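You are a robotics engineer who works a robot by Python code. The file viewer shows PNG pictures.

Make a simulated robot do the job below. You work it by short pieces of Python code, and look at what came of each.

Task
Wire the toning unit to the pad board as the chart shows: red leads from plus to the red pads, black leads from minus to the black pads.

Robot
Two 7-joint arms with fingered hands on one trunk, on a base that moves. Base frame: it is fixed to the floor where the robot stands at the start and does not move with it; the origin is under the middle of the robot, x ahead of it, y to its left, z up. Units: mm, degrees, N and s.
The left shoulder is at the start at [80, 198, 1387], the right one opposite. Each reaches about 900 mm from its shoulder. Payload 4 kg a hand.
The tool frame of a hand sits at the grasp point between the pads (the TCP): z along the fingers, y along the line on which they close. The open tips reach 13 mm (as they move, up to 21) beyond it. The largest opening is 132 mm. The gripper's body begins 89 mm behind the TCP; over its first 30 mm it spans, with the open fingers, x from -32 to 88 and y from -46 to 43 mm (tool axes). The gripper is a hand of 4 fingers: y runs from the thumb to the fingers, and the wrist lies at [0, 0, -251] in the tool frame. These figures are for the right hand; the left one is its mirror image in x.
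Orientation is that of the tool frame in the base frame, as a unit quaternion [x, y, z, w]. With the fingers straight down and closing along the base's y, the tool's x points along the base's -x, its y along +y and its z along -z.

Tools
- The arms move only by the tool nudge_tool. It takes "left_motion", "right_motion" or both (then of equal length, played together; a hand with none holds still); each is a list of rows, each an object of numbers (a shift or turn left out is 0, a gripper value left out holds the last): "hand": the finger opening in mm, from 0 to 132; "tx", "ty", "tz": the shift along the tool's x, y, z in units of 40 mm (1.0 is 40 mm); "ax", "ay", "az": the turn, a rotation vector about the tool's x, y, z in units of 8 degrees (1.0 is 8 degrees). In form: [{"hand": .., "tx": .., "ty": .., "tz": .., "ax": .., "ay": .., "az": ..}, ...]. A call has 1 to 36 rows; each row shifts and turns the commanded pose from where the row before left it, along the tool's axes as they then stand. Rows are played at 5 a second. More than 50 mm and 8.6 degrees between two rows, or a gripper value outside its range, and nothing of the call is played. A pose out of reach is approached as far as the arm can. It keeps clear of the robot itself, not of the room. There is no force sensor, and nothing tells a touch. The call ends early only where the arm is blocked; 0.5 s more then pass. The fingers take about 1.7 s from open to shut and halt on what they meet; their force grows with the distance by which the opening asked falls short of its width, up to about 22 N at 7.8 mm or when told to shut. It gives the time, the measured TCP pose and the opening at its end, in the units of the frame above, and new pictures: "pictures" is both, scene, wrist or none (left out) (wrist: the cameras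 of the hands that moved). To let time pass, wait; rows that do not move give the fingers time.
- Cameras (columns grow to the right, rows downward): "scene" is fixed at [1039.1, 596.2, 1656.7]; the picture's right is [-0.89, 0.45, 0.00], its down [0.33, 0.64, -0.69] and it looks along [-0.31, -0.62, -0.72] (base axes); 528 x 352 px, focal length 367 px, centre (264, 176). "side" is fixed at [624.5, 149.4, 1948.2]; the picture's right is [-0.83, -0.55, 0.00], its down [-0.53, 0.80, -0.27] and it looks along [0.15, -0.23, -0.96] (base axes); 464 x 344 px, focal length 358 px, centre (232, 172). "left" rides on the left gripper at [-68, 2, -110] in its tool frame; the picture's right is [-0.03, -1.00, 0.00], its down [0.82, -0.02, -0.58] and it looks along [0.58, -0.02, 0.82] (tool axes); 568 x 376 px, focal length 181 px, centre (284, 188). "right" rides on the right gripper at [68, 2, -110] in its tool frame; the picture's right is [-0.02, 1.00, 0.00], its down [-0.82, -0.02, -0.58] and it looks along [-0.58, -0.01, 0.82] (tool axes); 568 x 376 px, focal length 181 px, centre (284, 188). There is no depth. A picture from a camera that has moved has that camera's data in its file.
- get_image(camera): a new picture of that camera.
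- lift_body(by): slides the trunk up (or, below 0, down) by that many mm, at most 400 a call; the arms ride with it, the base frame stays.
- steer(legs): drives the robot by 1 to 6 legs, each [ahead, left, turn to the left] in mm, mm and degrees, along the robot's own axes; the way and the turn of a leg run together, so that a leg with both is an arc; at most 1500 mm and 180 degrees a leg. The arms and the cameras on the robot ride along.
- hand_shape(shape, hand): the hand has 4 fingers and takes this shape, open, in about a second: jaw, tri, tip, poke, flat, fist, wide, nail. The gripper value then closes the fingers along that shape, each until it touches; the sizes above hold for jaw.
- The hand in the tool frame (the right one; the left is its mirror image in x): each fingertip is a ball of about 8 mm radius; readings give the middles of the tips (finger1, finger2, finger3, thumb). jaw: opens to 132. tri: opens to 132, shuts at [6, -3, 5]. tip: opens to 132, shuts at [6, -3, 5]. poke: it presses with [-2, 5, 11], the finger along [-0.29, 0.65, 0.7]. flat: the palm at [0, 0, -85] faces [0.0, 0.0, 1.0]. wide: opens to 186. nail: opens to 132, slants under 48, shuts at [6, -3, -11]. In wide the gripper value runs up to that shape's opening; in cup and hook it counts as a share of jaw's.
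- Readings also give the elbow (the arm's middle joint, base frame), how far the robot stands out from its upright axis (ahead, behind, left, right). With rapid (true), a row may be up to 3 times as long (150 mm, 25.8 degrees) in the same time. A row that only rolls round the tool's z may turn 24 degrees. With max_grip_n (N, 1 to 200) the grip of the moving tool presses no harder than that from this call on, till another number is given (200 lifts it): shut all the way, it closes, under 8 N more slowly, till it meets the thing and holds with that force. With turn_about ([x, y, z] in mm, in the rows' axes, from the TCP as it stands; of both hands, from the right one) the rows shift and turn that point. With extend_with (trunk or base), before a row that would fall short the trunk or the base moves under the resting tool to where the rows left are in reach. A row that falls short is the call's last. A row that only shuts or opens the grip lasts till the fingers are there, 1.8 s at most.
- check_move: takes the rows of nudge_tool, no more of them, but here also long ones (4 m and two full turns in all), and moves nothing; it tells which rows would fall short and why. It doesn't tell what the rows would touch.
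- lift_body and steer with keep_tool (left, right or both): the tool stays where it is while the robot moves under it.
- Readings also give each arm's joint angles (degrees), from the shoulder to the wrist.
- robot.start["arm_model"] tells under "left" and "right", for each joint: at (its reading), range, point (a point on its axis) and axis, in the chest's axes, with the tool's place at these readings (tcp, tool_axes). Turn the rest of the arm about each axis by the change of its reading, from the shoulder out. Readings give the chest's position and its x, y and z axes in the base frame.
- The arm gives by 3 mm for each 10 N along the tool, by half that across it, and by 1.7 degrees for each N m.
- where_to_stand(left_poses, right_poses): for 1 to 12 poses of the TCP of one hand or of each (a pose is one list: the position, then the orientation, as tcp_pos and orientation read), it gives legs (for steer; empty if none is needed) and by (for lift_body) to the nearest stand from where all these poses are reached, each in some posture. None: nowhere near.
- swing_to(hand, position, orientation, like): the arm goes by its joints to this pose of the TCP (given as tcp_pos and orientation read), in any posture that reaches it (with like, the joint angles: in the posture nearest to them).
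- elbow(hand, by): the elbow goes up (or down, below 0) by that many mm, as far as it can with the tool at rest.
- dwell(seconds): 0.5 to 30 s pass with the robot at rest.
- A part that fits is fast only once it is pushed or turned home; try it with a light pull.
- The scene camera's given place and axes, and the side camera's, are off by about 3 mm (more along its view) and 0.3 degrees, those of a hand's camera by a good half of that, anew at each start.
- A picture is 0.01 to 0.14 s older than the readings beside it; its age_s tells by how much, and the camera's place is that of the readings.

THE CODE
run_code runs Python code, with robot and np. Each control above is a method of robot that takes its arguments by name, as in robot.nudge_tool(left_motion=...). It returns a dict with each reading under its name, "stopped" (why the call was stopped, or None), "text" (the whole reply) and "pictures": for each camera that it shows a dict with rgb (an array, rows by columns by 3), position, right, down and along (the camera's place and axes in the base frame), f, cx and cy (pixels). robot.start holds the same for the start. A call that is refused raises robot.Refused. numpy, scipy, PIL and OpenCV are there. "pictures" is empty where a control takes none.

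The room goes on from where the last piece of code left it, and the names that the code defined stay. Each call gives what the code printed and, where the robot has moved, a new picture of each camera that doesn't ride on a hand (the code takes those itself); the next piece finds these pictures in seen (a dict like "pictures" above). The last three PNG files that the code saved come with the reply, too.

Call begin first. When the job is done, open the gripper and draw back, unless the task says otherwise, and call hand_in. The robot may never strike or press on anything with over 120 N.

Request:
begin()

```text
The code runs in /workdir/runs/start0.
t: 0.0
left_tcp_pos: [360.8, 144.2, 1034.6]
left_orientation: [0.0, 1.0, 0.0, 0.0]
left_width: 131.7
left_shape: jaw
left_fingertips: [[-18.2, 73.9, 5.5], [18.3, 74.1, 5.3], [18.3, -74.6, 5.8], [-18.3, -73.9, 4.3]]
left_joint angles: [-10.6, -56.2, 95.1, 77.0, 112.8, 156.3, -146.6]
left_elbow: [74.3, 201.4, 1184.1]
right_tcp_pos: [392.6, -238.5, 1034.0]
right_orientation: [0.0, 1.0, 0.0, 0.0]
right_width: 132.1
right_shape: jaw
right_fingertips: [[17.7, 73.5, 5.2], [-17.6, 74.7, 4.6], [-18.1, -74.7, 5.2], [17.4, -73.6, 4.6]]
right_joint angles: [7.4, -46.2, 92.6, 70.5, 110.0, 159.4, 12.5]
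right_elbow: [102.7, -200.6, 1181.8]
trunk travel left (down, up): [-796.0, 44.0]
robot x, y, heading: [1.0, -2.3, 0.1]
stands out: [455.0, 275.0, 285.0, 321.0]
chest position: [1.6, -1.2, 1385.4]
chest axes: [[1.0, 0.0, -0.001], [0.0, 1.0, 0.0001], [0.001, -0.0001, 1.0]]
at 0 s; pictures: scene, side
```

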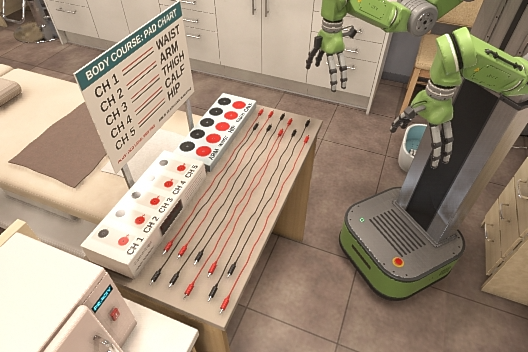

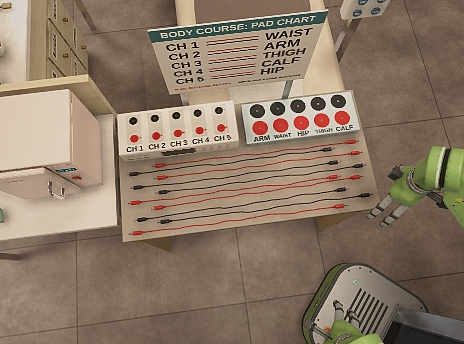

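```python
from PIL import Image
import json
print(robot.start.keys())
print(json.dumps(robot.start['arm_model'],default=str))
for k,p in robot.start['pictures'].items():
    print(k,{a:b for a,b in p.items() if a!='rgb'})
def save(p,name,s=3,box=None):
    im=Image.fromarray(p['rgb'] if isinstance(p,dict) else p)
    if box: im=im.crop(box)
    im=im.resize((int(im.width*s),int(im.height*s)),Image.BICUBIC); im.save(name)
save(robot.start['pictures']['scene'],'scene.png',4,(50,0,370,352))
save(robot.start['pictures']['side'],'side.png',5,(100,0,400,260))
```

```text
dict_keys(['stopped', 'text', 't', 'left_tcp_pos', 'left_orientation', 'left_width', 'left_shape', 'left_fingertips', 'left_joint angles', 'left_elbow', 'right_tcp_pos', 'right_orientation', 'right_width', 'right_shape', 'right_fingertips', 'right_joint angles', 'right_elbow', 'trunk travel left (down, up)', 'robot x, y, heading', 'stands out', 'chest position', 'chest axes', 'pictures', 'arm_model'])
{"left": {"at": [-10.62, -56.16, 95.11, 76.98, 112.81, 156.29, -146.58], "range": [[-107.0, 107.0], [-66.0, 124.0], [-26.0, 95.0], [2.0, 147.0], [-164.0, 164.0], [-164.0, 164.0], [-172.0, 172.0]], "point": [[78.6, 197.8, 100.2], [78.7, 197.7, 0.2], [-58.3, 223.4, -93.5], [73.1, 198.8, -201.3], [174.9, 179.7, -190.9], [358.2, 145.3, -100.0], [358.3, 145.3, -170.0]], "axis": [[-0.001, 0.0001, 1.0], [-0.1842, -0.9829, 0.0], [-0.1842, -0.9829, 0.0], [-0.1842, -0.9829, 0.0], [-0.8835, 0.1656, -0.4382], [-0.7238, 0.4772, 0.4983], [-0.0019, 0.001, 1.0]], "slides": [false, false, false, false, false, false, false], "tcp": [358.6, 145.1, -351.3], "tool_axes": [[-1.0, -0.0003, -0.0019], [-0.0003, 1.0, -0.001], [0.0019, -0.001, -1.0]]}, "right": {"at": [7.44, -46.22, 92.61, 70.47, 109.96, 159.37, 12.5], "range": [[-107.0,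 107.0], [-66.0, 124.0], [-26.0, 95.0], [2.0, 147.0], [-164.0, 164.0], [-164.0, 164.0], [-172.0, 172.0]], "point": [[78.6, -197.3, 100.3], [78.7, -197.3, 0.2], [-41.5, -181.6, -116.1], [103.8, -200.6, -205.7], [206.3, -214.0, -193.6], [389.8, -237.9, -99.7], [389.9, -238.0, -169.7]], "axis": [[0.001, -0.0001, -1.0], [-0.1294, -0.9916, 0.0], [-0.1294, -0.9916, 0.0], [-0.1294, -0.9916, 0.0], [0.8842, -0.1154, 0.4526], [0.8458, 0.1877, -0.4994], [0.0011, -0.0008, -1.0]], "slides": [false, false, false, false, false, false, false], "tcp": [390.1, -238.1, -351.1], "tool_axes": [[-1.0, -0.0007, -0.0011], [-0.0007, 1.0, -0.0008], [0.0011, -0.0008, -1.0]]}}
scene {'position': array([1039.1,  596.2, 1656.7]), 'right': array([-0.8911,  0.4539,  0.    ]), 'down': array([ 0.3276,  0.6432, -0.6921]), 'along': array([-0.3141, -0.6167, -0.7218]), 'f': 366.7, 'cx': 264.0, 'cy': 176.0, 'age_s': 0.105}
right {'position': array([ 322.9, -236. , 1143.1]), 'right': array([2.540e-02, 9.997e-01, 7.000e-04]), 'down': array([ 0.8168, -0.0212,  0.5766]), 'along': array([ 0.5764, -0.0141, -0.817 ]), 'f': 181.2, 'cx': 284.0, 'cy': 188.0, 'age_s': 0.041}
left {'position': array([ 429.9,  147.5, 1143.8]), 'right': array([ 2.650e-02, -9.997e-01,  7.000e-04]), 'down': array([-0.8167, -0.0212,  0.5767]), 'along': array([-0.5765, -0.0159, -0.817 ]), 'f': 181.2, 'cx': 284.0, 'cy': 188.0, 'age_s': 0.025}
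side {'position': array([ 624.5,  149.4, 1948.2]), 'right': array([-0.8337, -0.5522,  0.    ]), 'down': array([-0.5313,  0.8021, -0.2726]), 'along': array([ 0.1505, -0.2273, -0.9621]), 'f': 357.7, 'cx': 232.0, 'cy': 172.0, 'age_s': 0.127}
at 0 s; pictures: scene.png, side.png
```

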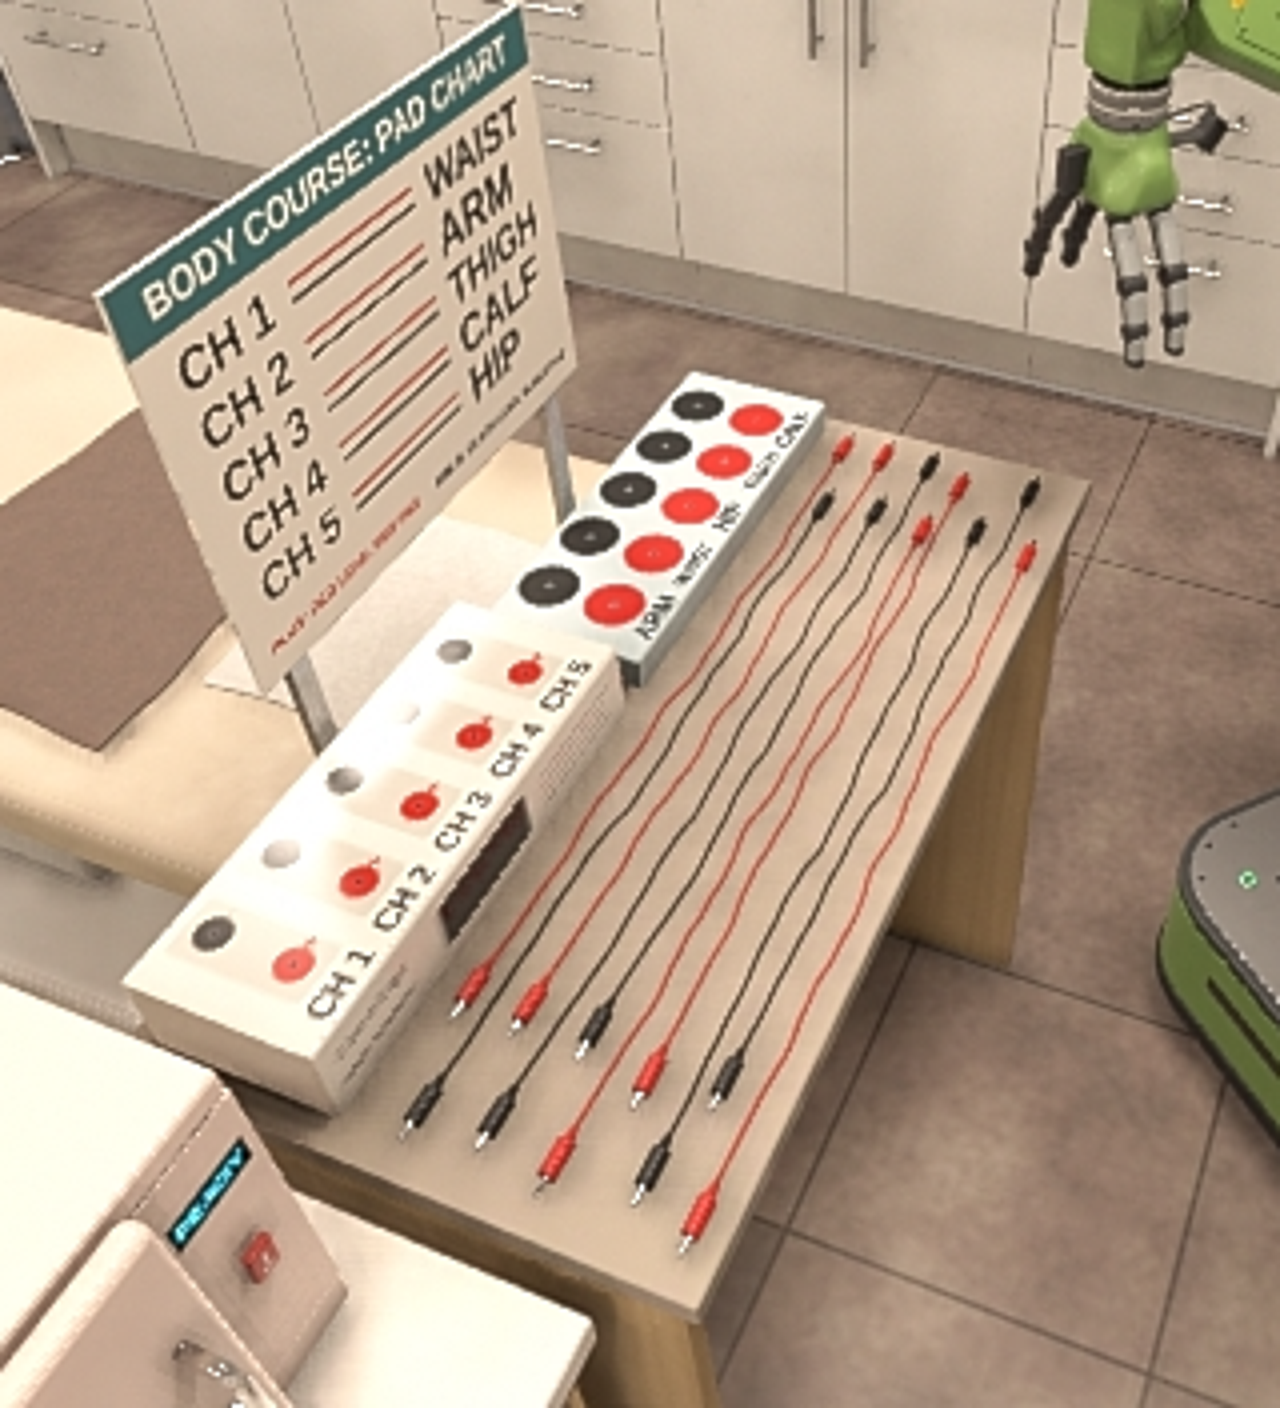

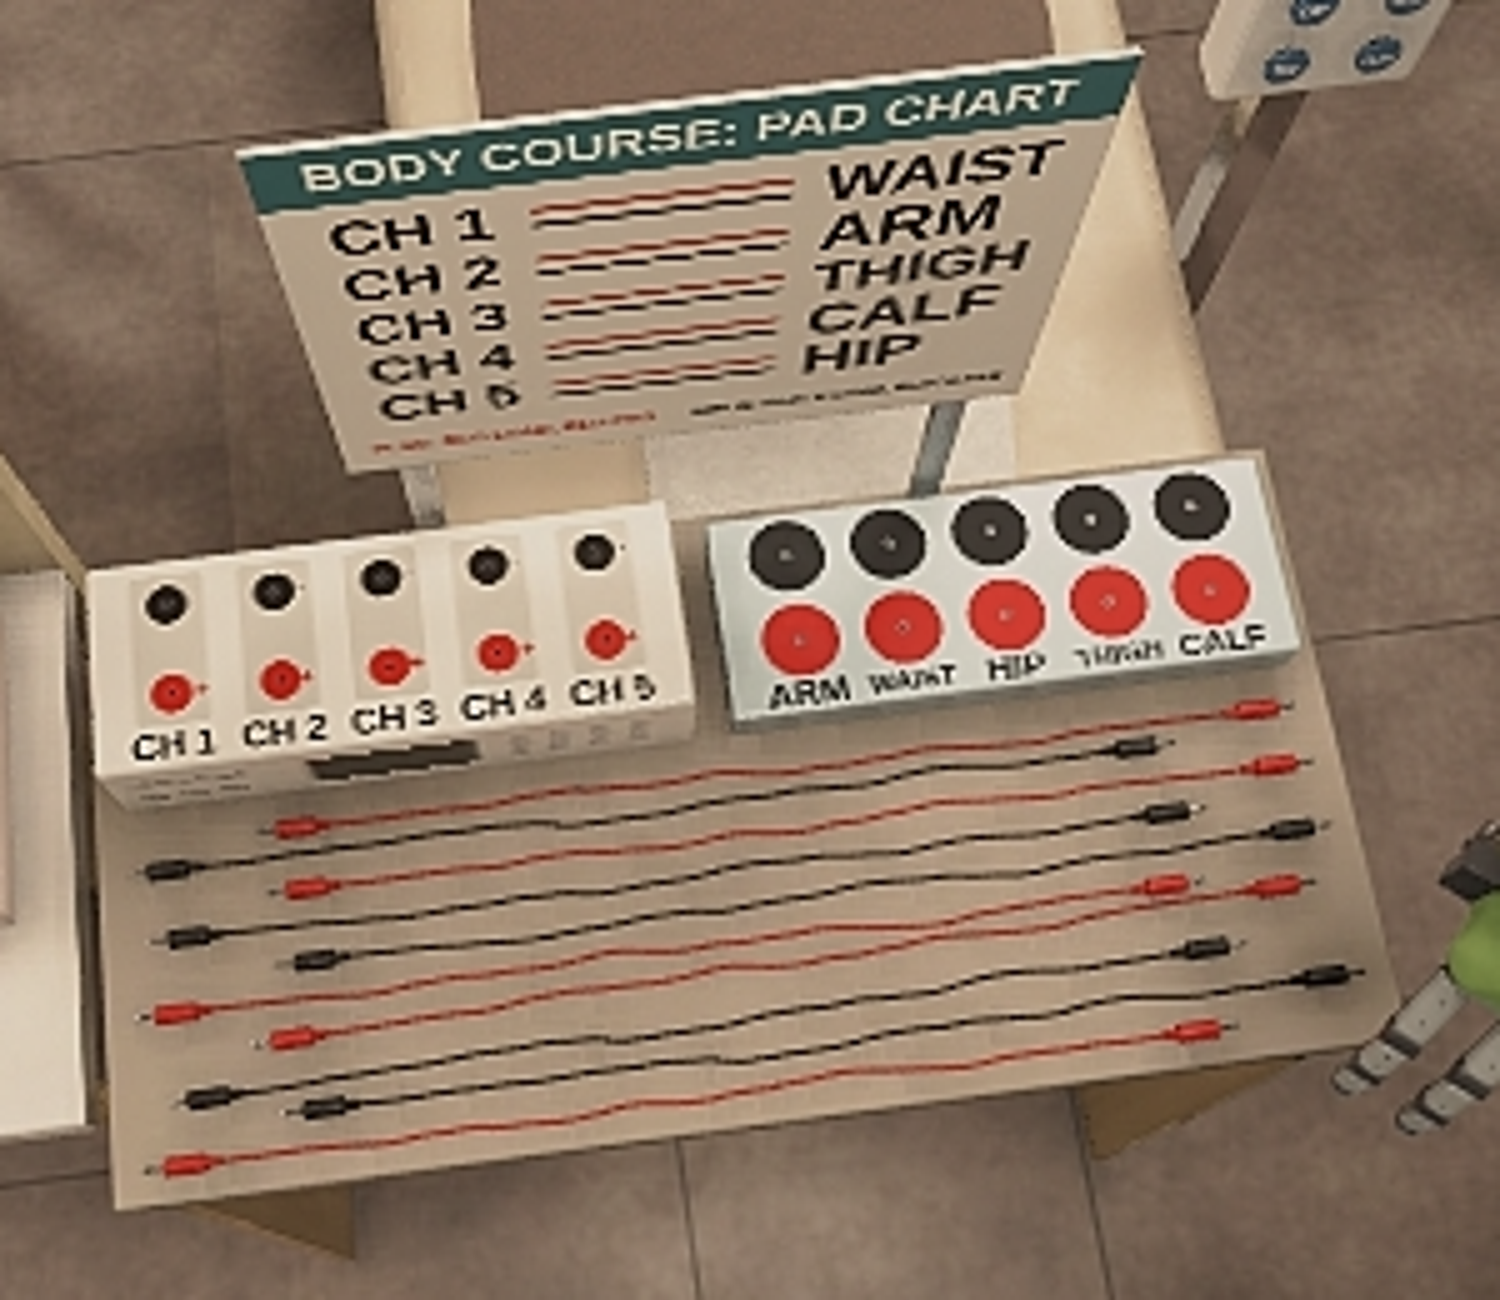

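```python
from scipy.spatial.transform import Rotation as Rot
import cv2, time
np.set_printoptions(precision=1,suppress=True,linewidth=150)
P0=robot.start['pictures']
def ray(p,u,v):
    d=p['along']+p['right']*(u-p['cx'])/p['f']+p['down']*(v-p['cy'])/p['f']
    return np.array(p['position'],float),d/np.linalg.norm(d)
def tri(obs):
    A=np.zeros((3,3));b=np.zeros(3);rs=[]
    for p,u,v in obs:
        o,d=ray(p,u,v);M=np.eye(3)-np.outer(d,d);A+=M;b+=M@o;rs.append((o,M))
    x=np.linalg.solve(A,b)
    return x,[float(np.linalg.norm(M@(x-o)).round(1)) for o,M in rs]
def onz(p,u,v,z):
    o,d=ray(p,u,v);return o+d*(z-o[2])/d[2]
def proj(p,X):
    d=np.array(X,float)-p['position'];z=d@p['along']
    return np.array([p['cx']+p['f']*(d@p['right'])/z,p['cy']+p['f']*(d@p['down'])/z])
sc=lambda x,y:(P0['scene'],50+x/4,y/4)
sd=lambda x,y:(P0['side'],100+x/5,y/5)
pts={'tableFL':((697,1318),(117,1208)),'tableFR':((1092,483),(1412,1035)),
'r1':((293,965),(171,692)),'r2':((359,881),(280,680)),'r3':((419,804),(388,666)),'r4':((474,735),(497,653)),'r5':((525,671),(604,639)),
'b1':((213,933),(166,604)),'b5':((454,650),(594,551)),
'pr1':((614,604),(800,639)),'pr5':((756,419),(1211,589)),'pb1':((549,585),(786,555)),'pb5':((698,405),(1191,506)),
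'chartTL':((97,293),(237,153)),'chartTR':((520,5),(1143,48)),'chartBL':((268,690),(350,472)),'chartBR':((578,368),(1020,392)),
'unitFL':((313,1060),(98,778)),'unitBL':((125,985),(88,573)),'unitFR':((616,650),(692,705)),'padFR':((826,403),(1300,648)),'padFL':((638,666),(733,718)),
'L10':((700,1215),(187,1165)),'R10':((1026,557),(1198,1031)),'L1':((474,987),(296,827)),'R1':((843,449),(1256,710))}
G={}
for k,(a,b) in pts.items():
    x,e=tri([sc(*a),sd(*b)]);G[k]=x;print(k,x,e)
save(P0['left'],'l.png',2);save(P0['right'],'r.png',2)
```

```text
tableFL [968.6 258.1 790.7] [2.2, 2.2]
tableFR [ 331.9 -295.4  796.2] [1.4, 1.4]
r1 [1116.5  -25.2  878.1] [2.5, 2.5]
r2 [1063.1  -70.3  879.3] [2.9, 2.9]
r3 [1010.4 -115.8  881. ] [2.8, 2.8]
r4 [ 957.7 -162.   880.1] [2.9, 2.9]
r5 [ 905.1 -207.4  881.1] [2.4, 2.4]
b1 [1156.3  -71.5  879.3] [2.8, 2.8]
b5 [ 945.8 -255.8  879. ] [2.4, 2.4]
pr1 [ 807.3 -294.5  837.6] [2.6, 2.6]
pr5 [ 595.5 -478.2  838.1] [2.7, 2.7]
pb1 [ 847.8 -340.7  838.2] [2.5, 2.5]
pb5 [ 636.2 -524.3  838.4] [2.2, 2.2]
chartTL [1079.7 -187.8 1254.2] [1.9, 1.9]
chartTR [ 763.4 -467.  1250.7] [0.3, 0.3]
chartBL [1076.2 -186.7  959.1] [2.3, 2.3]
chartBR [ 762.3 -465.2  952. ] [2.0, 2.0]
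unitFL [1120.7   45.8  875. ] [2.5, 2.5]
unitBL [1213.9  -61.3  874.3] [1.9, 1.9]
unitFR [ 834.7 -203.   875.6] [3.0, 3.0]
padFR [ 524.7 -473.3  837.3] [2.0, 2.0]
padFL [ 814.6 -224.3  831. ] [2.0, 2.0]
L10 [944.  210.2 808.9] [3.3, 3.3]
R10 [ 452.7 -217.4  809.9] [3.0, 3.0]
L1 [1018.7   -6.   811. ] [2.3, 2.3]
R1 [ 526.3 -432.3  810.4] [2.7, 2.7]
at 0 s; pictures: l.png, r.png
```

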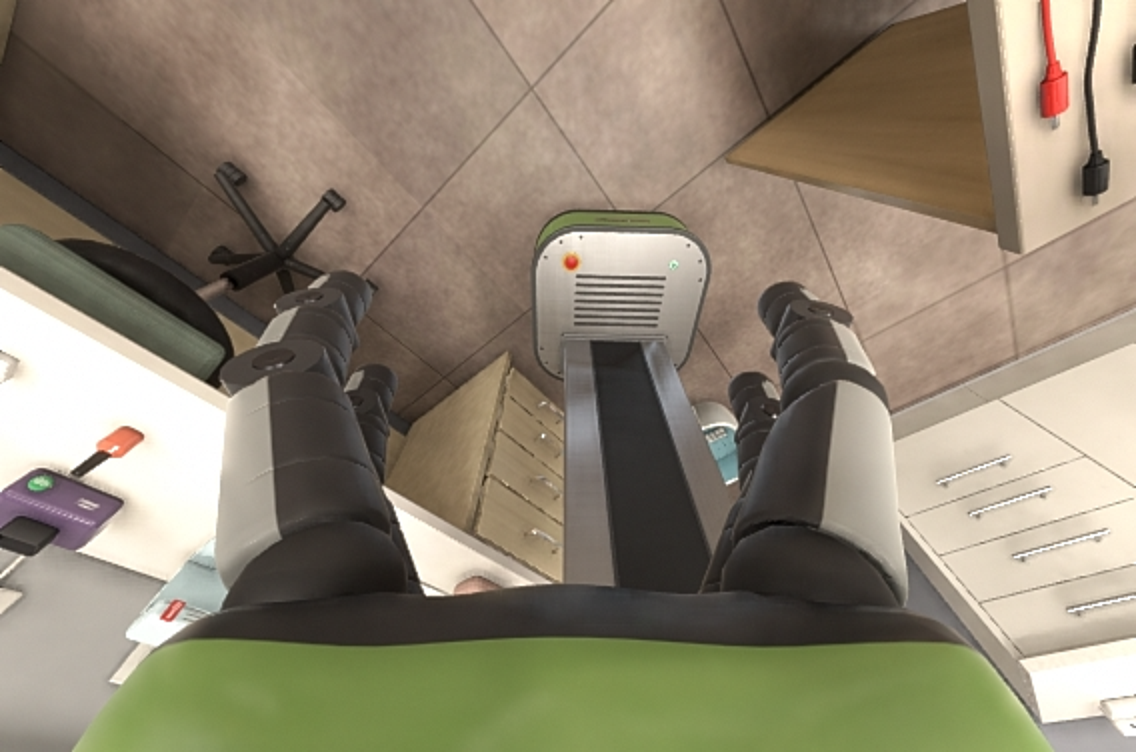

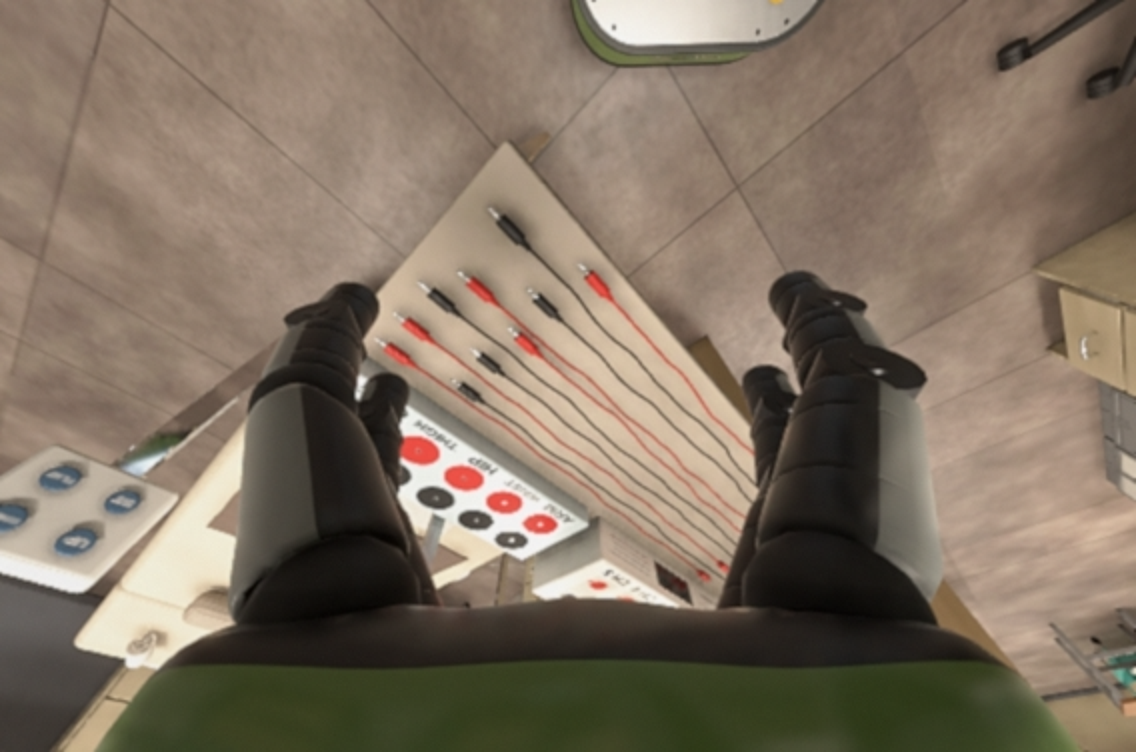

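```python
ang=np.radians(41.0)
A_=np.array([np.sin(ang),-np.cos(ang),0]);L_=np.array([np.cos(ang),np.sin(ang),0]);Z_=np.array([0,0,1.])
RT=np.stack([A_,L_,Z_],1)  # table->base
def toT(x): return RT.T@np.array(x,float)
def toB(x): return RT@np.array(x,float)
for k,v in G.items(): print(k,toT(v))
pl=P0['left'];pr=P0['right']
for n,(p,u,v,z) in {'chair hub':(pl,280,260,80),'wheel1':(pl,228,178,20),'wheel2':(pl,332,200,20),'wheel3':(pl,370,288,20),'cab corner':(pl,510,355,0),'base fl':(pl,540,225,250),'base fr':(pl,700,225,250),'base f':(pl,620,212,150),'leg R':(pl,728,158,0),'r wheel':(pr,1013,55,20),'r wheel2':(pr,1103,85,20),'r cab':(pr,1035,272,0)}.items():
    x=onz(p,u/2,v/2,z);print(n,x,toT(x))
for n,(p,u,v,z) in {'legR':(P0['scene'],303,241,0),'legL':(P0['side'],170,251,0),'legR2':(P0['side'],320,232,0)}.items():
    x=onz(p,u,v,z);print(n,x,toT(x))
AM=robot.start['arm_model']
def fk(side,q,full=False):
    m=AM[side];R=np.eye(3);t=np.zeros(3);axs=[];pts=[]
    for i in range(7):
        ax=np.array(m['axis'][i]);ax=ax/np.linalg.norm(ax);pt=np.array(m['point'][i])
        axs.append(R@ax);pts.append(R@pt+t)
        Ri=Rot.from_rotvec(ax*np.radians(q[i]-m['at'][i])).as_matrix()
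        t=t+R@(pt-Ri@pt);R=R@Ri
    p=R@np.array(m['tcp'])+t;Rt=R@np.array(m['tool_axes']).T
    return (p,Rt,np.array(axs),np.array(pts)) if full else (p,Rt)
print(fk('left',AM['left']['at']))
r=robot.hand_shape(shape='tip',hand='right');print(r['text'])
r=robot.hand_shape(shape='nail',hand='left');print(r['text'])
save(robot.get_image(camera='right')['pictures']['right'],'r.png',2)
save(robot.get_image(camera='left')['pictures']['left'],'l.png',2)
```

```text
tableFL [440.7 900.3 790.7]
tableFR [440.7  56.7 796.2]
r1 [751.5 826.1 878.1]
r2 [750.5 756.3 879.3]
r3 [750.3 686.6 881. ]
r4 [750.6 616.5 880.1]
r5 [750.3 547.  881.1]
b1 [812.6 825.7 879.3]
b5 [813.6 546.  879. ]
pr1 [751.9 416.  837.6]
pr5 [751.6 135.7 838.1]
pb1 [813.3 416.3 838.2]
pb5 [813.1 136.2 838.4]
chartTL [ 850.1  691.6 1254.2]
chartTR [ 853.3  269.7 1250.7]
chartBL [847.  689.8 959.1]
chartBR [851.2 270.1 952. ]
unitFL [700.7 875.8 875. ]
unitBL [842.7 876.  874.3]
unitFR [700.8 496.7 875.6]
padFR [701.4  85.5 837.3]
padFL [703.7 467.7 831. ]
L10 [460.6 850.3 808.9]
R10 [461.1 199.  809.9]
L1 [672.8 764.9 811. ]
R1 [671.5 113.6 810.4]
chair hub [ 73.1 981.2  80. ] [-692.5  698.9   80. ]
wheel1 [ 276.  1073.7   20. ] [-629.3  912.7   20. ]
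wheel2 [228.1 808.4  20. ] [-460.5  702.4   20. ]
wheel3 [-31. 776.  20.] [-606.   485.7   20. ]
cab corner [-287.4  342.9    0. ] [-447.4    8.     0. ]
base fl [228.5 206.8 250. ] [ -6.2 308.1 250. ]
base fr [ 238.3 -166.4  250. ] [281.9  70.7 250. ]
base f [242.6   9.4 150. ] [152.1 189.3 150. ]
leg R [ 357.6 -289.5    0. ] [453.1  80.    0. ]
r wheel [224.8 807.   20. ] [-461.6  699.1   20. ]
r wheel2 [ 286.  1062.5   20. ] [-614.2  913.    20. ]
r cab [ 759.3 1254.9    0. ] [-448.9 1396.3    0. ]
legR [ 350.9 -295.3    0. ] [453.1  71.1   0. ]
legL [963.1 236.2   0. ] [453.6 881.8   0. ]
legR2 [ 346.7 -292.5    0. ] [448.2  69.7   0. ]
(array([ 358.6,  145.1, -351.3]), array([[-1., -0.,  0.],
       [-0.,  1., -0.],
       [-0., -0., -1.]]))
t: 0.9
left_tcp_pos: [360.6, 143.9, 1034.8]
left_orientation: [0.0, 1.0, 0.0, -0.001]
left_width: 131.7
left_shape: jaw
left_fingertips: [[-18.2, 73.9, 5.5], [18.3, 74.1, 5.3], [18.3, -74.6, 5.8], [-18.3, -73.9, 4.3]]
left_joint angles: [-10.7, -56.2, 95.2, 76.9, 112.7, 156.4, -146.6]
left_elbow: [74.3, 201.4, 1184.1]
right_tcp_pos: [392.6, -238.3, 1034.5]
right_orientation: [0.0, 1.0, 0.0, -0.001]
right_width: 132.1
right_shape: tip
right_fingertips: [[17.7, 73.5, 5.2], [-17.6, 74.7, 4.6], [-18.1, -74.7, 5.2], [17.4, -73.6, 4.6]]
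right_joint angles: [7.4, -46.2, 92.8, 70.3, 109.8, 159.5, 12.4]
right_elbow: [102.7, -200.6, 1181.8]
trunk travel left (down, up): [-796.0, 44.0]
robot x, y, heading: [1.0, -2.3, 0.1]
stands out: [455.0, 275.0, 285.0, 321.0]
chest position: [1.6, -1.2, 1385.4]
chest axes: [[1.0, 0.0, -0.0009], [0.0, 1.0, 0.0002], [0.0009, -0.0002, 1.0]]
t: 1.8
left_tcp_pos: [360.7, 143.9, 1034.8]
left_orientation: [0.0, 1.0, 0.0, -0.001]
left_width: 131.7
left_shape: nail
left_fingertips: [[-18.2, 73.9, 5.5], [18.3, 74.1, 5.3], [18.3, -74.6, 5.8], [-18.3, -73.9, 4.3]]
left_joint angles: [-10.7, -56.2, 95.2, 76.9, 112.7, 156.4, -146.6]
left_elbow: [74.3, 201.4, 1184.1]
right_tcp_pos: [392.6, -238.2, 1034.5]
right_orientation: [0.0, 1.0, 0.0, -0.001]
right_width: 132.1
right_shape: tip
right_fingertips: [[17.7, 73.5, 5.2], [-17.6, 74.7, 4.6], [-18.1, -74.7, 5.2], [17.4, -73.6, 4.6]]
right_joint angles: [7.4, -46.2, 92.8, 70.3, 109.8, 159.5, 12.4]
right_elbow: [102.7, -200.6, 1181.8]
trunk travel left (down, up): [-796.0, 44.0]
robot x, y, heading: [1.0, -2.3, 0.1]
stands out: [455.0, 275.0, 285.0, 321.0]
chest position: [1.6, -1.2, 1385.4]
chest axes: [[1.0, 0.0, -0.001], [0.0, 1.0, 0.0001], [0.001, -0.0001, 1.0]]
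at 2 s; pictures: scene, side, r.png, l.png
```

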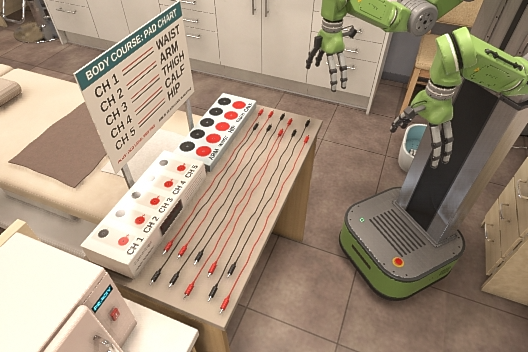

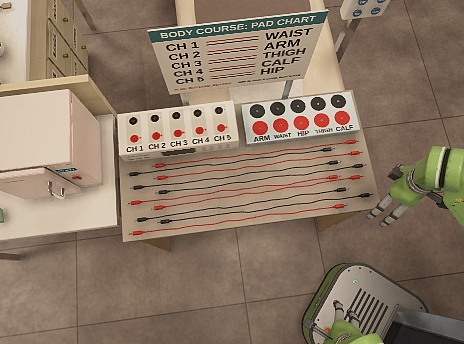

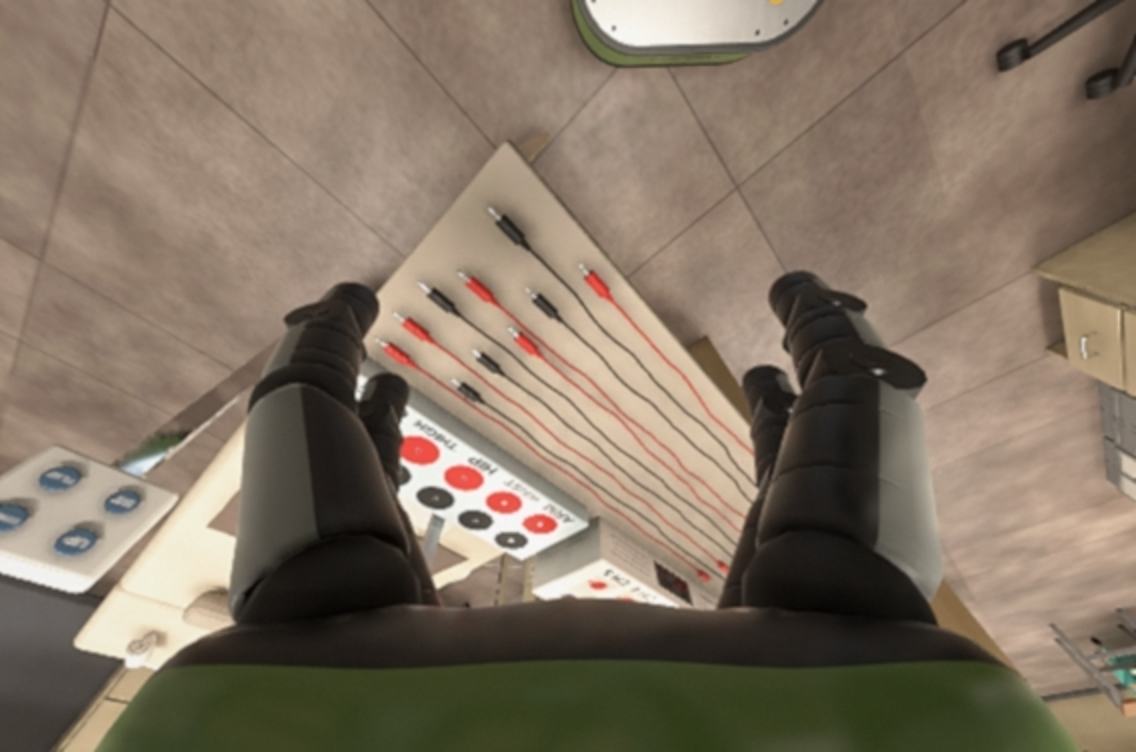

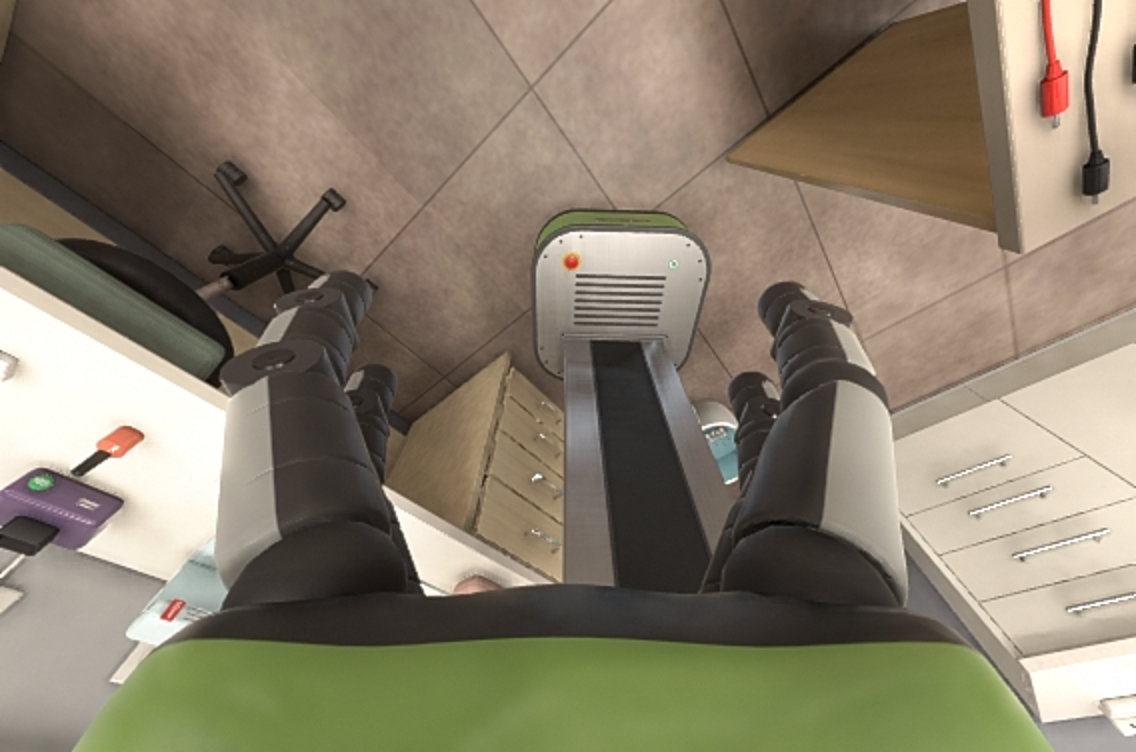

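```python
for shp in ['tip','tri','nail','jaw']:
    robot.nudge_tool(right_motion=[{'hand':132}])
    robot.hand_shape(shape=shp,hand='right')
    ims=[]
    for w in [60,40,26,14,6]:
        r=robot.nudge_tool(right_motion=[{'hand':w}],pictures='wrist')
        print(shp,w,r['right_width'],r['right_fingertips'])
        if w in(40,14): ims.append(r['pictures']['right']['rgb'])
    globals()['im_'+shp]=np.hstack(ims)
save(np.vstack([im_tip,im_tri,im_nail,im_jaw]),'shapes.png',1.2)
```

```text
tip 60 58.8 [[18.2, 36.8, 4.9], [-17.9, 37.3, 4.7], [-17.1, -36.8, 5.3], [18.8, -37.6, 5.3]]
tip 40 39.6 [[18.6, 26.9, 5.4], [-17.5, 26.7, 4.5], [-18.3, -26.4, 4.7], [17.8, -27.5, 5.2]]
tip 26 25.5 [[17.8, 18.0, 4.3], [-17.6, 18.5, 4.1], [-18.2, -17.7, 3.9], [18.5, -18.9, 3.9]]
tip 14 13.0 [[18.3, 12.4, 3.6], [-18.6, 11.9, 3.7], [-18.3, -12.1, 4.6], [17.7, -13.9, 5.4]]
tip 6 4.5 [[18.9, 10.1, 5.7], [-17.7, 10.8, 5.7], [-17.5, -11.1, 5.8], [18.2, -10.8, 5.4]]
tri 60 59.9 [[17.6, 37.9, 4.8], [-18.1, 37.5, 5.1], [-18.0, -37.8, 5.1], [18.1, -38.4, 4.9]]
tri 40 37.0 [[17.7, 24.9, 5.1], [-18.3, 24.1, 5.7], [-17.6, -23.7, 5.2], [17.8, -25.7, 4.5]]
tri 26 25.6 [[18.5, 20.9, 5.8], [-17.7, 20.6, 5.4], [-18.1, -20.7, 4.9], [18.1, -21.3, 4.8]]
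tri 14 14.4 [[18.3, 15.3, 5.2], [-18.2, 13.6, 5.1], [-18.3, -14.2, 5.4], [18.4, -15.6, 4.6]]
tri 6 5.5 [[17.6, 8.9, 4.8], [-18.4, 10.1, 5.1], [-17.7, -9.1, 4.7], [18.0, -9.8, 5.6]]
nail 60 59.4 [[17.7, 30.2, -4.2], [-18.8, 31.3, -4.4], [-17.2, -30.5, -4.1], [17.3, -34.1, -0.5]]
nail 40 40.2 [[18.4, 27.5, -10.8], [-18.4, 27.5, -11.1], [-17.1, -28.2, -10.9], [17.7, -28.0, -10.6]]
nail 26 24.2 [[18.1, 19.7, -11.2], [-17.9, 20.0, -10.5], [-18.1, -20.2, -11.0], [17.8, -21.9, -11.4]]
nail 14 12.0 [[18.0, 11.9, -12.1], [-18.1, 12.1, -12.5], [-18.1, -11.8, -12.5], [18.0, -14.4, -11.4]]
nail 6 5.0 [[17.9, 9.8, -11.4], [-18.2, 9.9, -11.8], [-18.1, -9.6, -11.4], [18.2, -11.5, -11.2]]
jaw 60 57.6 [[17.6, 37.0, 4.3], [-17.9, 36.7, 4.4], [-17.2, -37.3, 4.5], [18.1, -37.5, 5.7]]
jaw 40 39.2 [[17.9, 27.7, 5.2], [-18.3, 26.9, 4.9], [-17.7, -27.0, 5.4], [18.0, -27.0, 5.2]]
jaw 26 26.0 [[18.3, 20.0, 4.5], [-18.7, 19.9, 4.6], [-17.8, -20.3, 4.4], [18.5, -20.2, 4.5]]
jaw 14 14.8 [[18.5, 14.3, 5.2], [-18.1, 14.1, 4.7], [-18.0, -13.7, 4.6], [17.8, -14.7, 5.3]]
jaw 6 5.7 [[17.8, 10.7, 4.7], [-18.7, 10.3, 5.1], [-17.3, -10.0, 5.0], [18.1, -11.2, 5.7]]
at 38 s; pictures: scene, side, shapes.png
```

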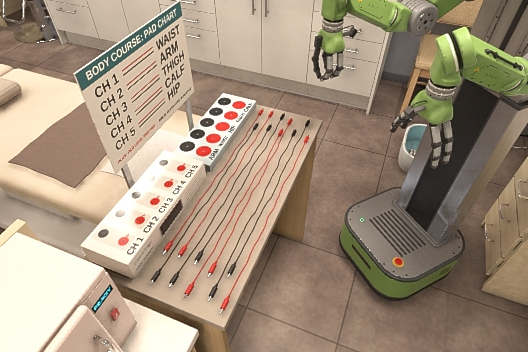

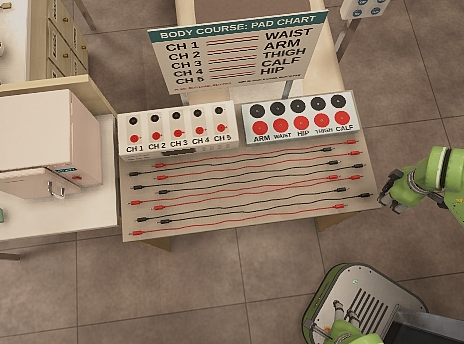

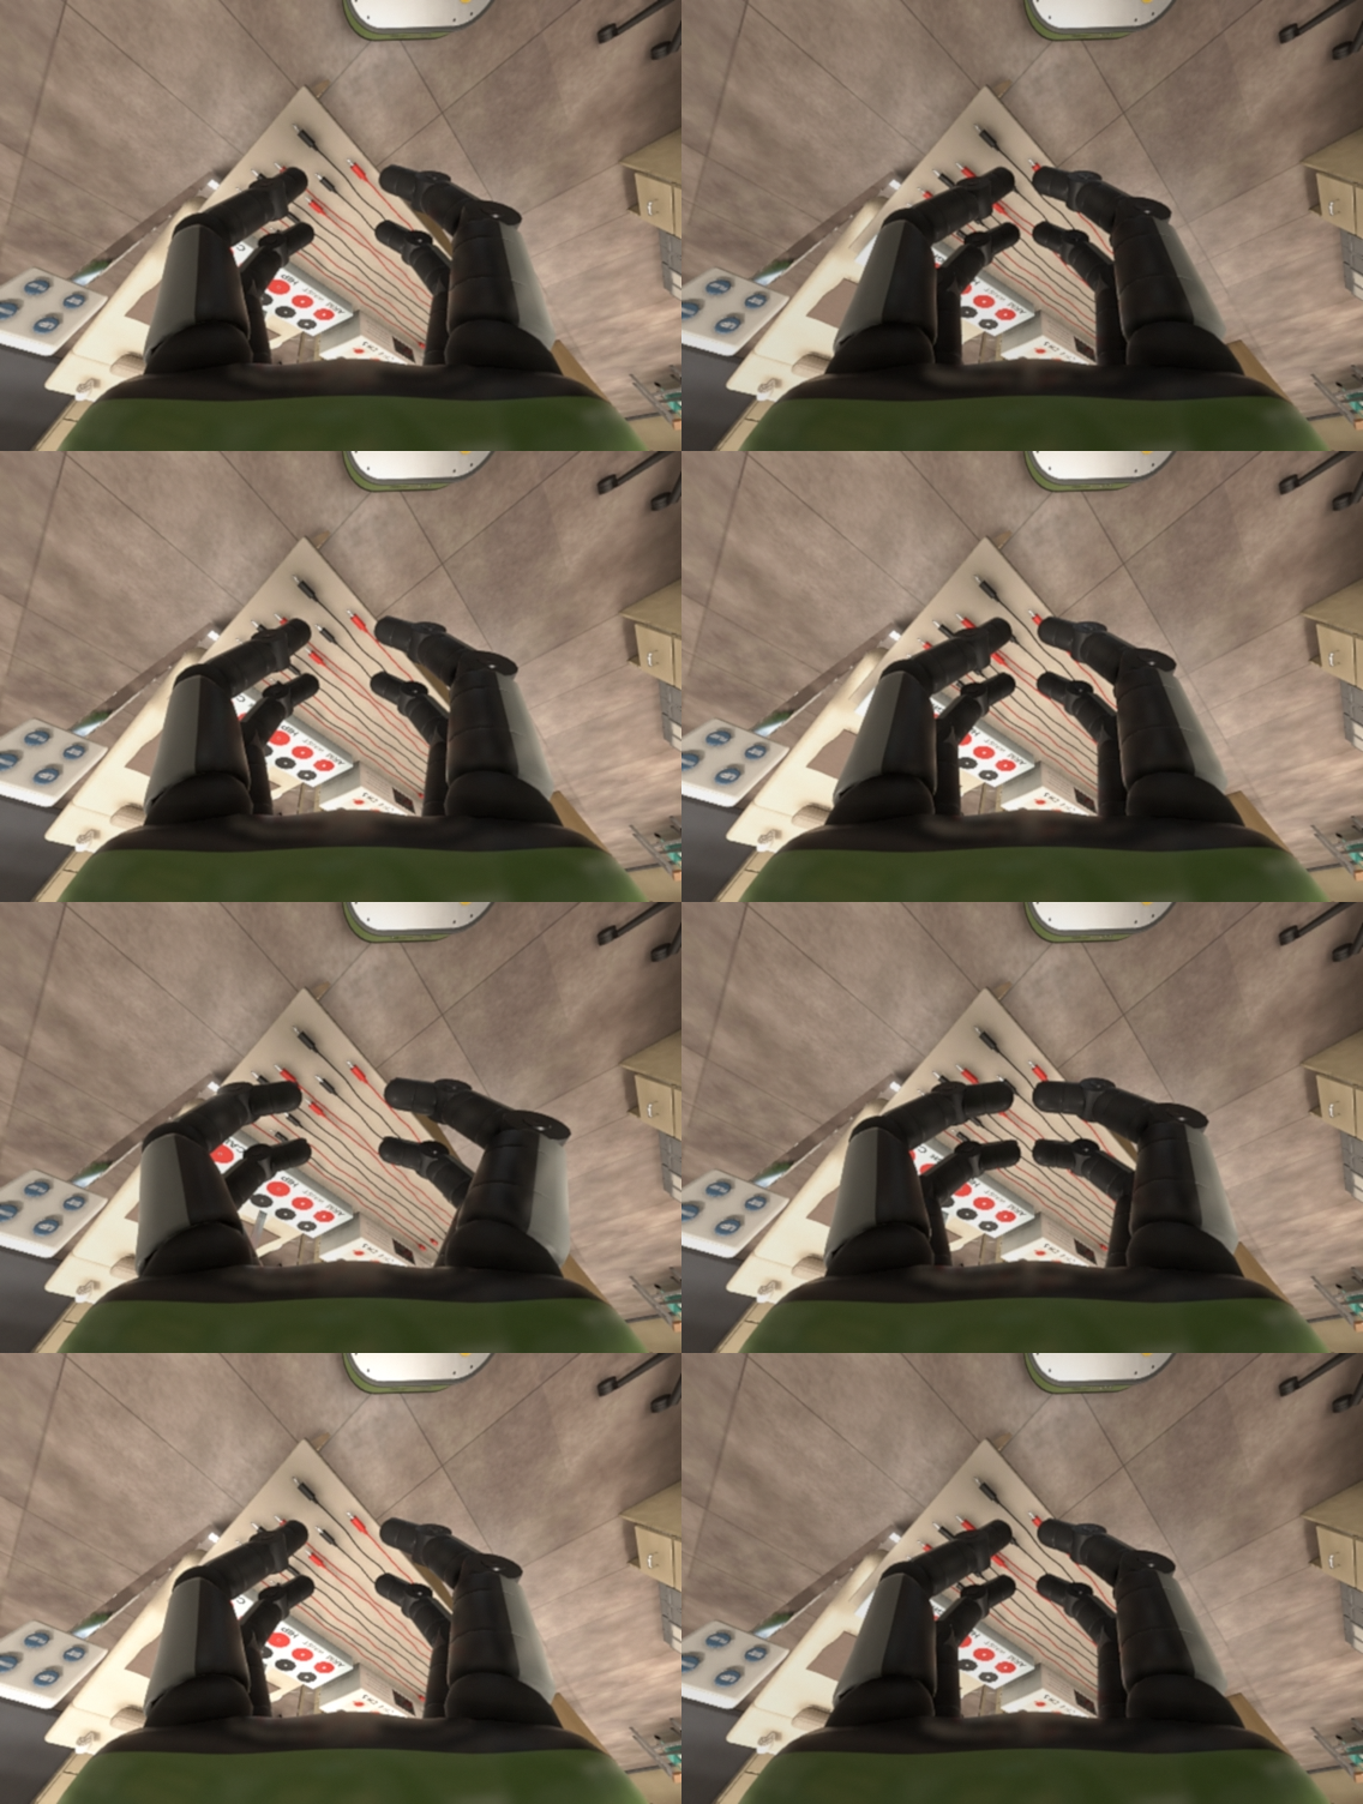

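```python
from scipy.optimize import least_squares
SG={'left':1,'right':-1}   # outward direction along l ; camera side in tool x is -SG
def frame(side,z,cam):
    # tool rotation (table frame) from finger direction z and camera-side direction cam
    z=np.array(z,float);z/=np.linalg.norm(z);c=np.array(cam,float);c=c-z*(c@z);c/=np.linalg.norm(c)
    x=-SG[side]*c
    return np.stack([x,np.cross(z,x),z],1)
def Rpick(side,th,yaw=0):
    t=np.radians(th);p=Rot.from_euler('z',yaw,degrees=True).apply([0,SG[side],0])
    return frame(side,p*np.sin(t)-Z_*np.cos(t),p*np.cos(t)+Z_*np.sin(t))
def Rins(side,th,yaw=0):
    t=np.radians(th);f=Rot.from_euler('z',yaw,degrees=True).apply([1,0,0])
    return frame(side,-Z_*np.sin(t)+f*np.cos(t),-Z_*np.cos(t)-f*np.sin(t))
def ik(side,p,R,q0):
    rg=np.array(AM[side]['range']);lo=rg[:,0]+1;hi=rg[:,1]-1;q0=np.clip(q0,lo+.01,hi-.01)
    def f(q):
        a,b=fk(side,q);return np.r_[a-p,200*Rot.from_matrix(b@R.T).as_rotvec(),0.005*(q-q0)]
    s=least_squares(f,q0,bounds=(lo,hi),max_nfev=40);return s.x,np.linalg.norm(s.fun[:6])
rng=np.random.default_rng(0)
def ikall(side,p,R,n=8):
    rg=np.array(AM[side]['range']);out=[]
    for i in range(n):
        q0=rng.uniform(rg[:,0],rg[:,1]);q0[:4]=[0,-20,50,50]
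        q,e=ik(side,p,R,q0)
        if e<1 and not any(np.abs(q-o)[4:].max()<25 for o in out): out.append(q)
    return out
t0=time.time()
for side in ['left','right']:
    ch=np.array([110,478,1300.])
    s=SG[side]
    for nm,p,R in [('pickF',[461,478+s*370,810],Rpick(side,60)),('pickB',[673,478+s*290,810],Rpick(side,60)),('insO',[813,478+s*345,900],Rins(side,60)),('insI',[813,478+s*65,900],Rins(side,60))]:
        for q in ikall(side,np.array(p)-ch,R): print(side,nm,q)
print(time.time()-t0)
```

```text
left pickF [ -9.5 -43.   66.7  53.4  84.8 111.8 -20.7]
left pickF [  -9.5  -43.2   67.4   52.8  -22.3 -111.7 -127.7]
left pickB [ -14.5   25.1   23.3   23.6  -19.6 -113.8 -119.8]
left pickB [-14.5  25.1  22.8  24.3  85.3 114.  -15.1]
left insO [ 16.5  31.6   6.7  71.5  37.8 -97.1 -76.1]
left insO [ 16.5  17.3  43.2  41.6 163.   87.2  47.7]
left insI [-14.9  16.4  43.1  43.4  18.  -87.8 -49.1]
left insI [-14.9  27.3  14.6  67.4 143.3  96.3  75.1]
right pickF [ -9.4 -48.7  85.   33.4  87.6 106.2 -11.5]
right pickF [  -9.4  -47.7   80.8   38.4  -24.3 -107.6 -125.1]
right pickB [-14.5  25.3  21.6  25.9  85.1 114.4 -15.8]
right pickB [ -14.5   27.2   33.8    3.   -22.6 -107.6 -116.3]
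right insO [ 16.5  14.3  58.6  22.9  31.4 -79.3 -85.3]
right insO [ 16.5  17.4  42.9  41.8 163.   87.3  47.6]
right insI [-14.9  18.6  36.1  50.2  19.2 -90.6 -48.4]
right insI [-14.9  13.3  56.   28.6 148.8  81.6  82.4]
7.905697584152222
at 38 s; pictures: none, as the robot has not moved
```

```python
r=robot.nudge_tool(right_motion=[{'hand':30}],left_motion=[{'hand':30}])
r=robot.steer(legs=[[120,80,0],[0,0,-49]])
print(r['stopped'],r['robot x, y, heading'],toT(r['chest position']))
x,y,h=r['robot x, y, heading']
d=toB([110,478,0])[:2]-[x,y];hh=np.radians(h)
leg=[float(d@[np.cos(hh),np.sin(hh)]),float(d@[-np.sin(hh),np.cos(hh)]),float(-49-h)]
print(leg)
r=robot.steer(legs=[leg]);print(r['text']);print(toT(r['chest position']))
```

```text
None [123.6, 78.3, -48.3] [  20.2  142.9 1387.3]
[92.07081489956502, 332.24844050590804, -0.7000000000000028]
t: 47.2
left_tcp_pos: [774.9, 53.9, 1034.8]
left_orientation: [0.414, 0.91, 0.0, -0.001]
left_width: 28.8
left_shape: nail
left_fingertips: [[-18.5, 22.6, -11.2], [18.1, 22.9, -11.0], [17.8, -22.5, -10.4], [-18.0, -23.0, -10.0]]
left_joint angles: [-10.5, -56.5, 95.4, 77.0, 112.7, 156.4, -146.8]
left_elbow: [627.3, 302.4, 1185.2]
right_tcp_pos: [505.2, -221.0, 1035.5]
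right_orientation: [0.414, 0.91, 0.0, -0.001]
right_width: 30.1
right_shape: jaw
right_fingertips: [[17.6, 23.1, 4.7], [-18.1, 22.5, 4.4], [-17.1, -22.7, 4.7], [18.3, -22.6, 4.8]]
right_joint angles: [7.4, -46.7, 93.0, 70.5, 109.8, 159.6, 12.3]
right_elbow: [345.8, 19.6, 1180.1]
trunk travel left (down, up): [-796.0, 44.0]
robot x, y, heading: [427.2, 226.9, -49.1]
stands out: [455.0, 275.0, 286.0, 300.0]
chest position: [429.5, 230.6, 1385.8]
chest axes: [[0.6557, -0.755, -0.0012], [0.755, 0.6557, -0.0008], [0.0014, -0.0004, 1.0]]
[ 107.7  475.4 1385.8]
at 47 s; pictures: scene, side
```

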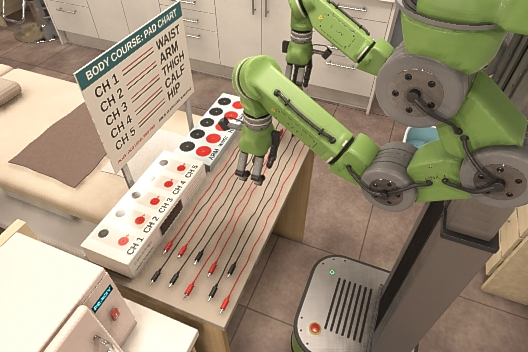

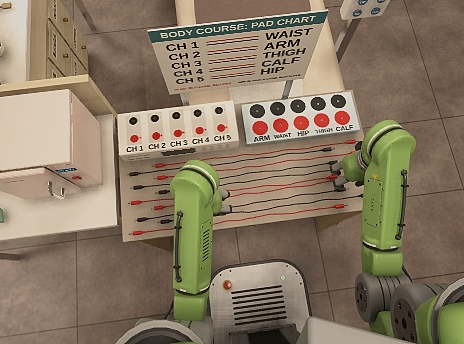

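```python
LAST=r
def upd(r):
    global LAST
    LAST=r
    if r.get('stopped'): print('STOPPED:',r['stopped'])
    return r
def pose(side,r=None):
    r=r or LAST
    return toT(r[side+'_tcp_pos']),RT.T@Rot.from_quat(r[side+'_orientation']).as_matrix()
def rows_for(p0,R0,wps,n=None,step=25,astep=6,hand=None):
    rows=[];p,R=p0,R0
    for k,(p1,R1) in enumerate(wps):
        rv=Rot.from_matrix(R.T@R1).as_rotvec()
        m=n[k] if n else max(1,int(np.ceil(max(np.linalg.norm(p1-p)/step,np.degrees(np.linalg.norm(rv))/astep))))
        dp=(p1-p)/m;dR=Rot.from_rotvec(rv/m).as_matrix()
        for i in range(m):
            t=R.T@dp/40;a=np.degrees(rv/m)/8
            row=dict(tx=float(t[0]),ty=float(t[1]),tz=float(t[2]),ax=float(a[0]),ay=float(a[1]),az=float(a[2]))
            if hand is not None: row['hand']=hand
            rows.append(row);p=p+dp;R=R@dR
    return rows
def nsteps(p0,R0,p1,R1,step,astep):
    return max(1,int(np.ceil(max(np.linalg.norm(p1-p0)/step,np.degrees(Rot.from_matrix(R0.T@R1).magnitude())/astep))))
def go(tg,step=25,astep=6,pics=None,check=False,**kw):
    # tg: {side:(p,R)} TCP targets in the table frame, from the measured pose
    n=max(nsteps(*pose(s),np.array(tg[s][0],float),tg[s][1],step,astep) for s in tg)
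    rows={s+'_motion':rows_for(*pose(s),[(np.array(tg[s][0],float),tg[s][1])],[n]) for s in tg}
    if check: return robot.check_move(**{k:v for k,v in rows.items()})['text']
    for i in range(0,n,36):
        a={k:v[i:i+36] for k,v in rows.items()}
        if pics and i+36>=n: a['pictures']=pics
        r=upd(robot.nudge_tool(**a,**kw))
        if r['stopped']: break
    return r
def err(tg):
    return {s:(np.round(pose(s)[0]-tg[s][0],1),np.round(np.degrees(Rot.from_matrix(pose(s)[1]@tg[s][1].T).as_rotvec()),1)) for s in tg}
def cam(name):
    r=robot.get_image(camera=name);p=dict(r['pictures'][name])
    for k in('position','right','down','along'): p[k]=RT.T@np.array(p[k],float)
    return p
def swing(side,p,R,like):
    return upd(robot.swing_to(hand=side,position=[float(v) for v in toB(p)],orientation=[float(v) for v in Rot.from_matrix(RT@R).as_quat()],like=[float(v) for v in like]))
def st():
    for s in SG: print(s,pose(s)[0],'z',np.round(pose(s)[1][:,2],2).tolist(),'w',LAST[s+'_width'],'q',LAST[s+'_joint angles'],'elb',toT(LAST[s+'_elbow']))
    print('chest',toT(LAST['chest position']),'t',LAST['t'])
upd(robot.hand_shape(shape='jaw',hand='left'))
upd(robot.nudge_tool(right_motion=[{'hand':30}],left_motion=[{'hand':30}]))
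for s in SG:
    p=np.array([520,478+SG[s]*380,1000.]);R=Rpick(s,55)
    q,e=ik(s,p-toT(LAST['chest position']),R,np.array([-5,-30,70,50,-20,-110,-125.]));print(q,e)
    swing(s,p,R,q)
st()
save(cam('left'),'l.png',2);save(cam('right'),'r.png',2)
```

```text
[  -3.2  -39.6   78.4   57.   -15.4 -118.3 -143.1] 0.00029685181196752153
[  -4.7  -38.6   76.4   54.9  -15.6 -117.4 -140.1] 0.00024124900371581283
left [ 519.5  857.9 1000.2] z [0.0, 0.82, -0.57] w 31.6 q [-3.3, -34.5, 66.3, 65.8, -14.9, -119.6, -143.7] elb [ 209.9  668.7 1138. ]
right [ 518.8   98.2 1000.8] z [0.0, -0.82, -0.57] w 30.4 q [-4.8, -40.7, 80.5, 52.6, -15.8, -117.0, -139.9] elb [ 212.9  278.8 1167. ]
chest [ 108.8  474.  1401.1] t 62.2
at 62 s; pictures: scene, side, l.png, r.png
```

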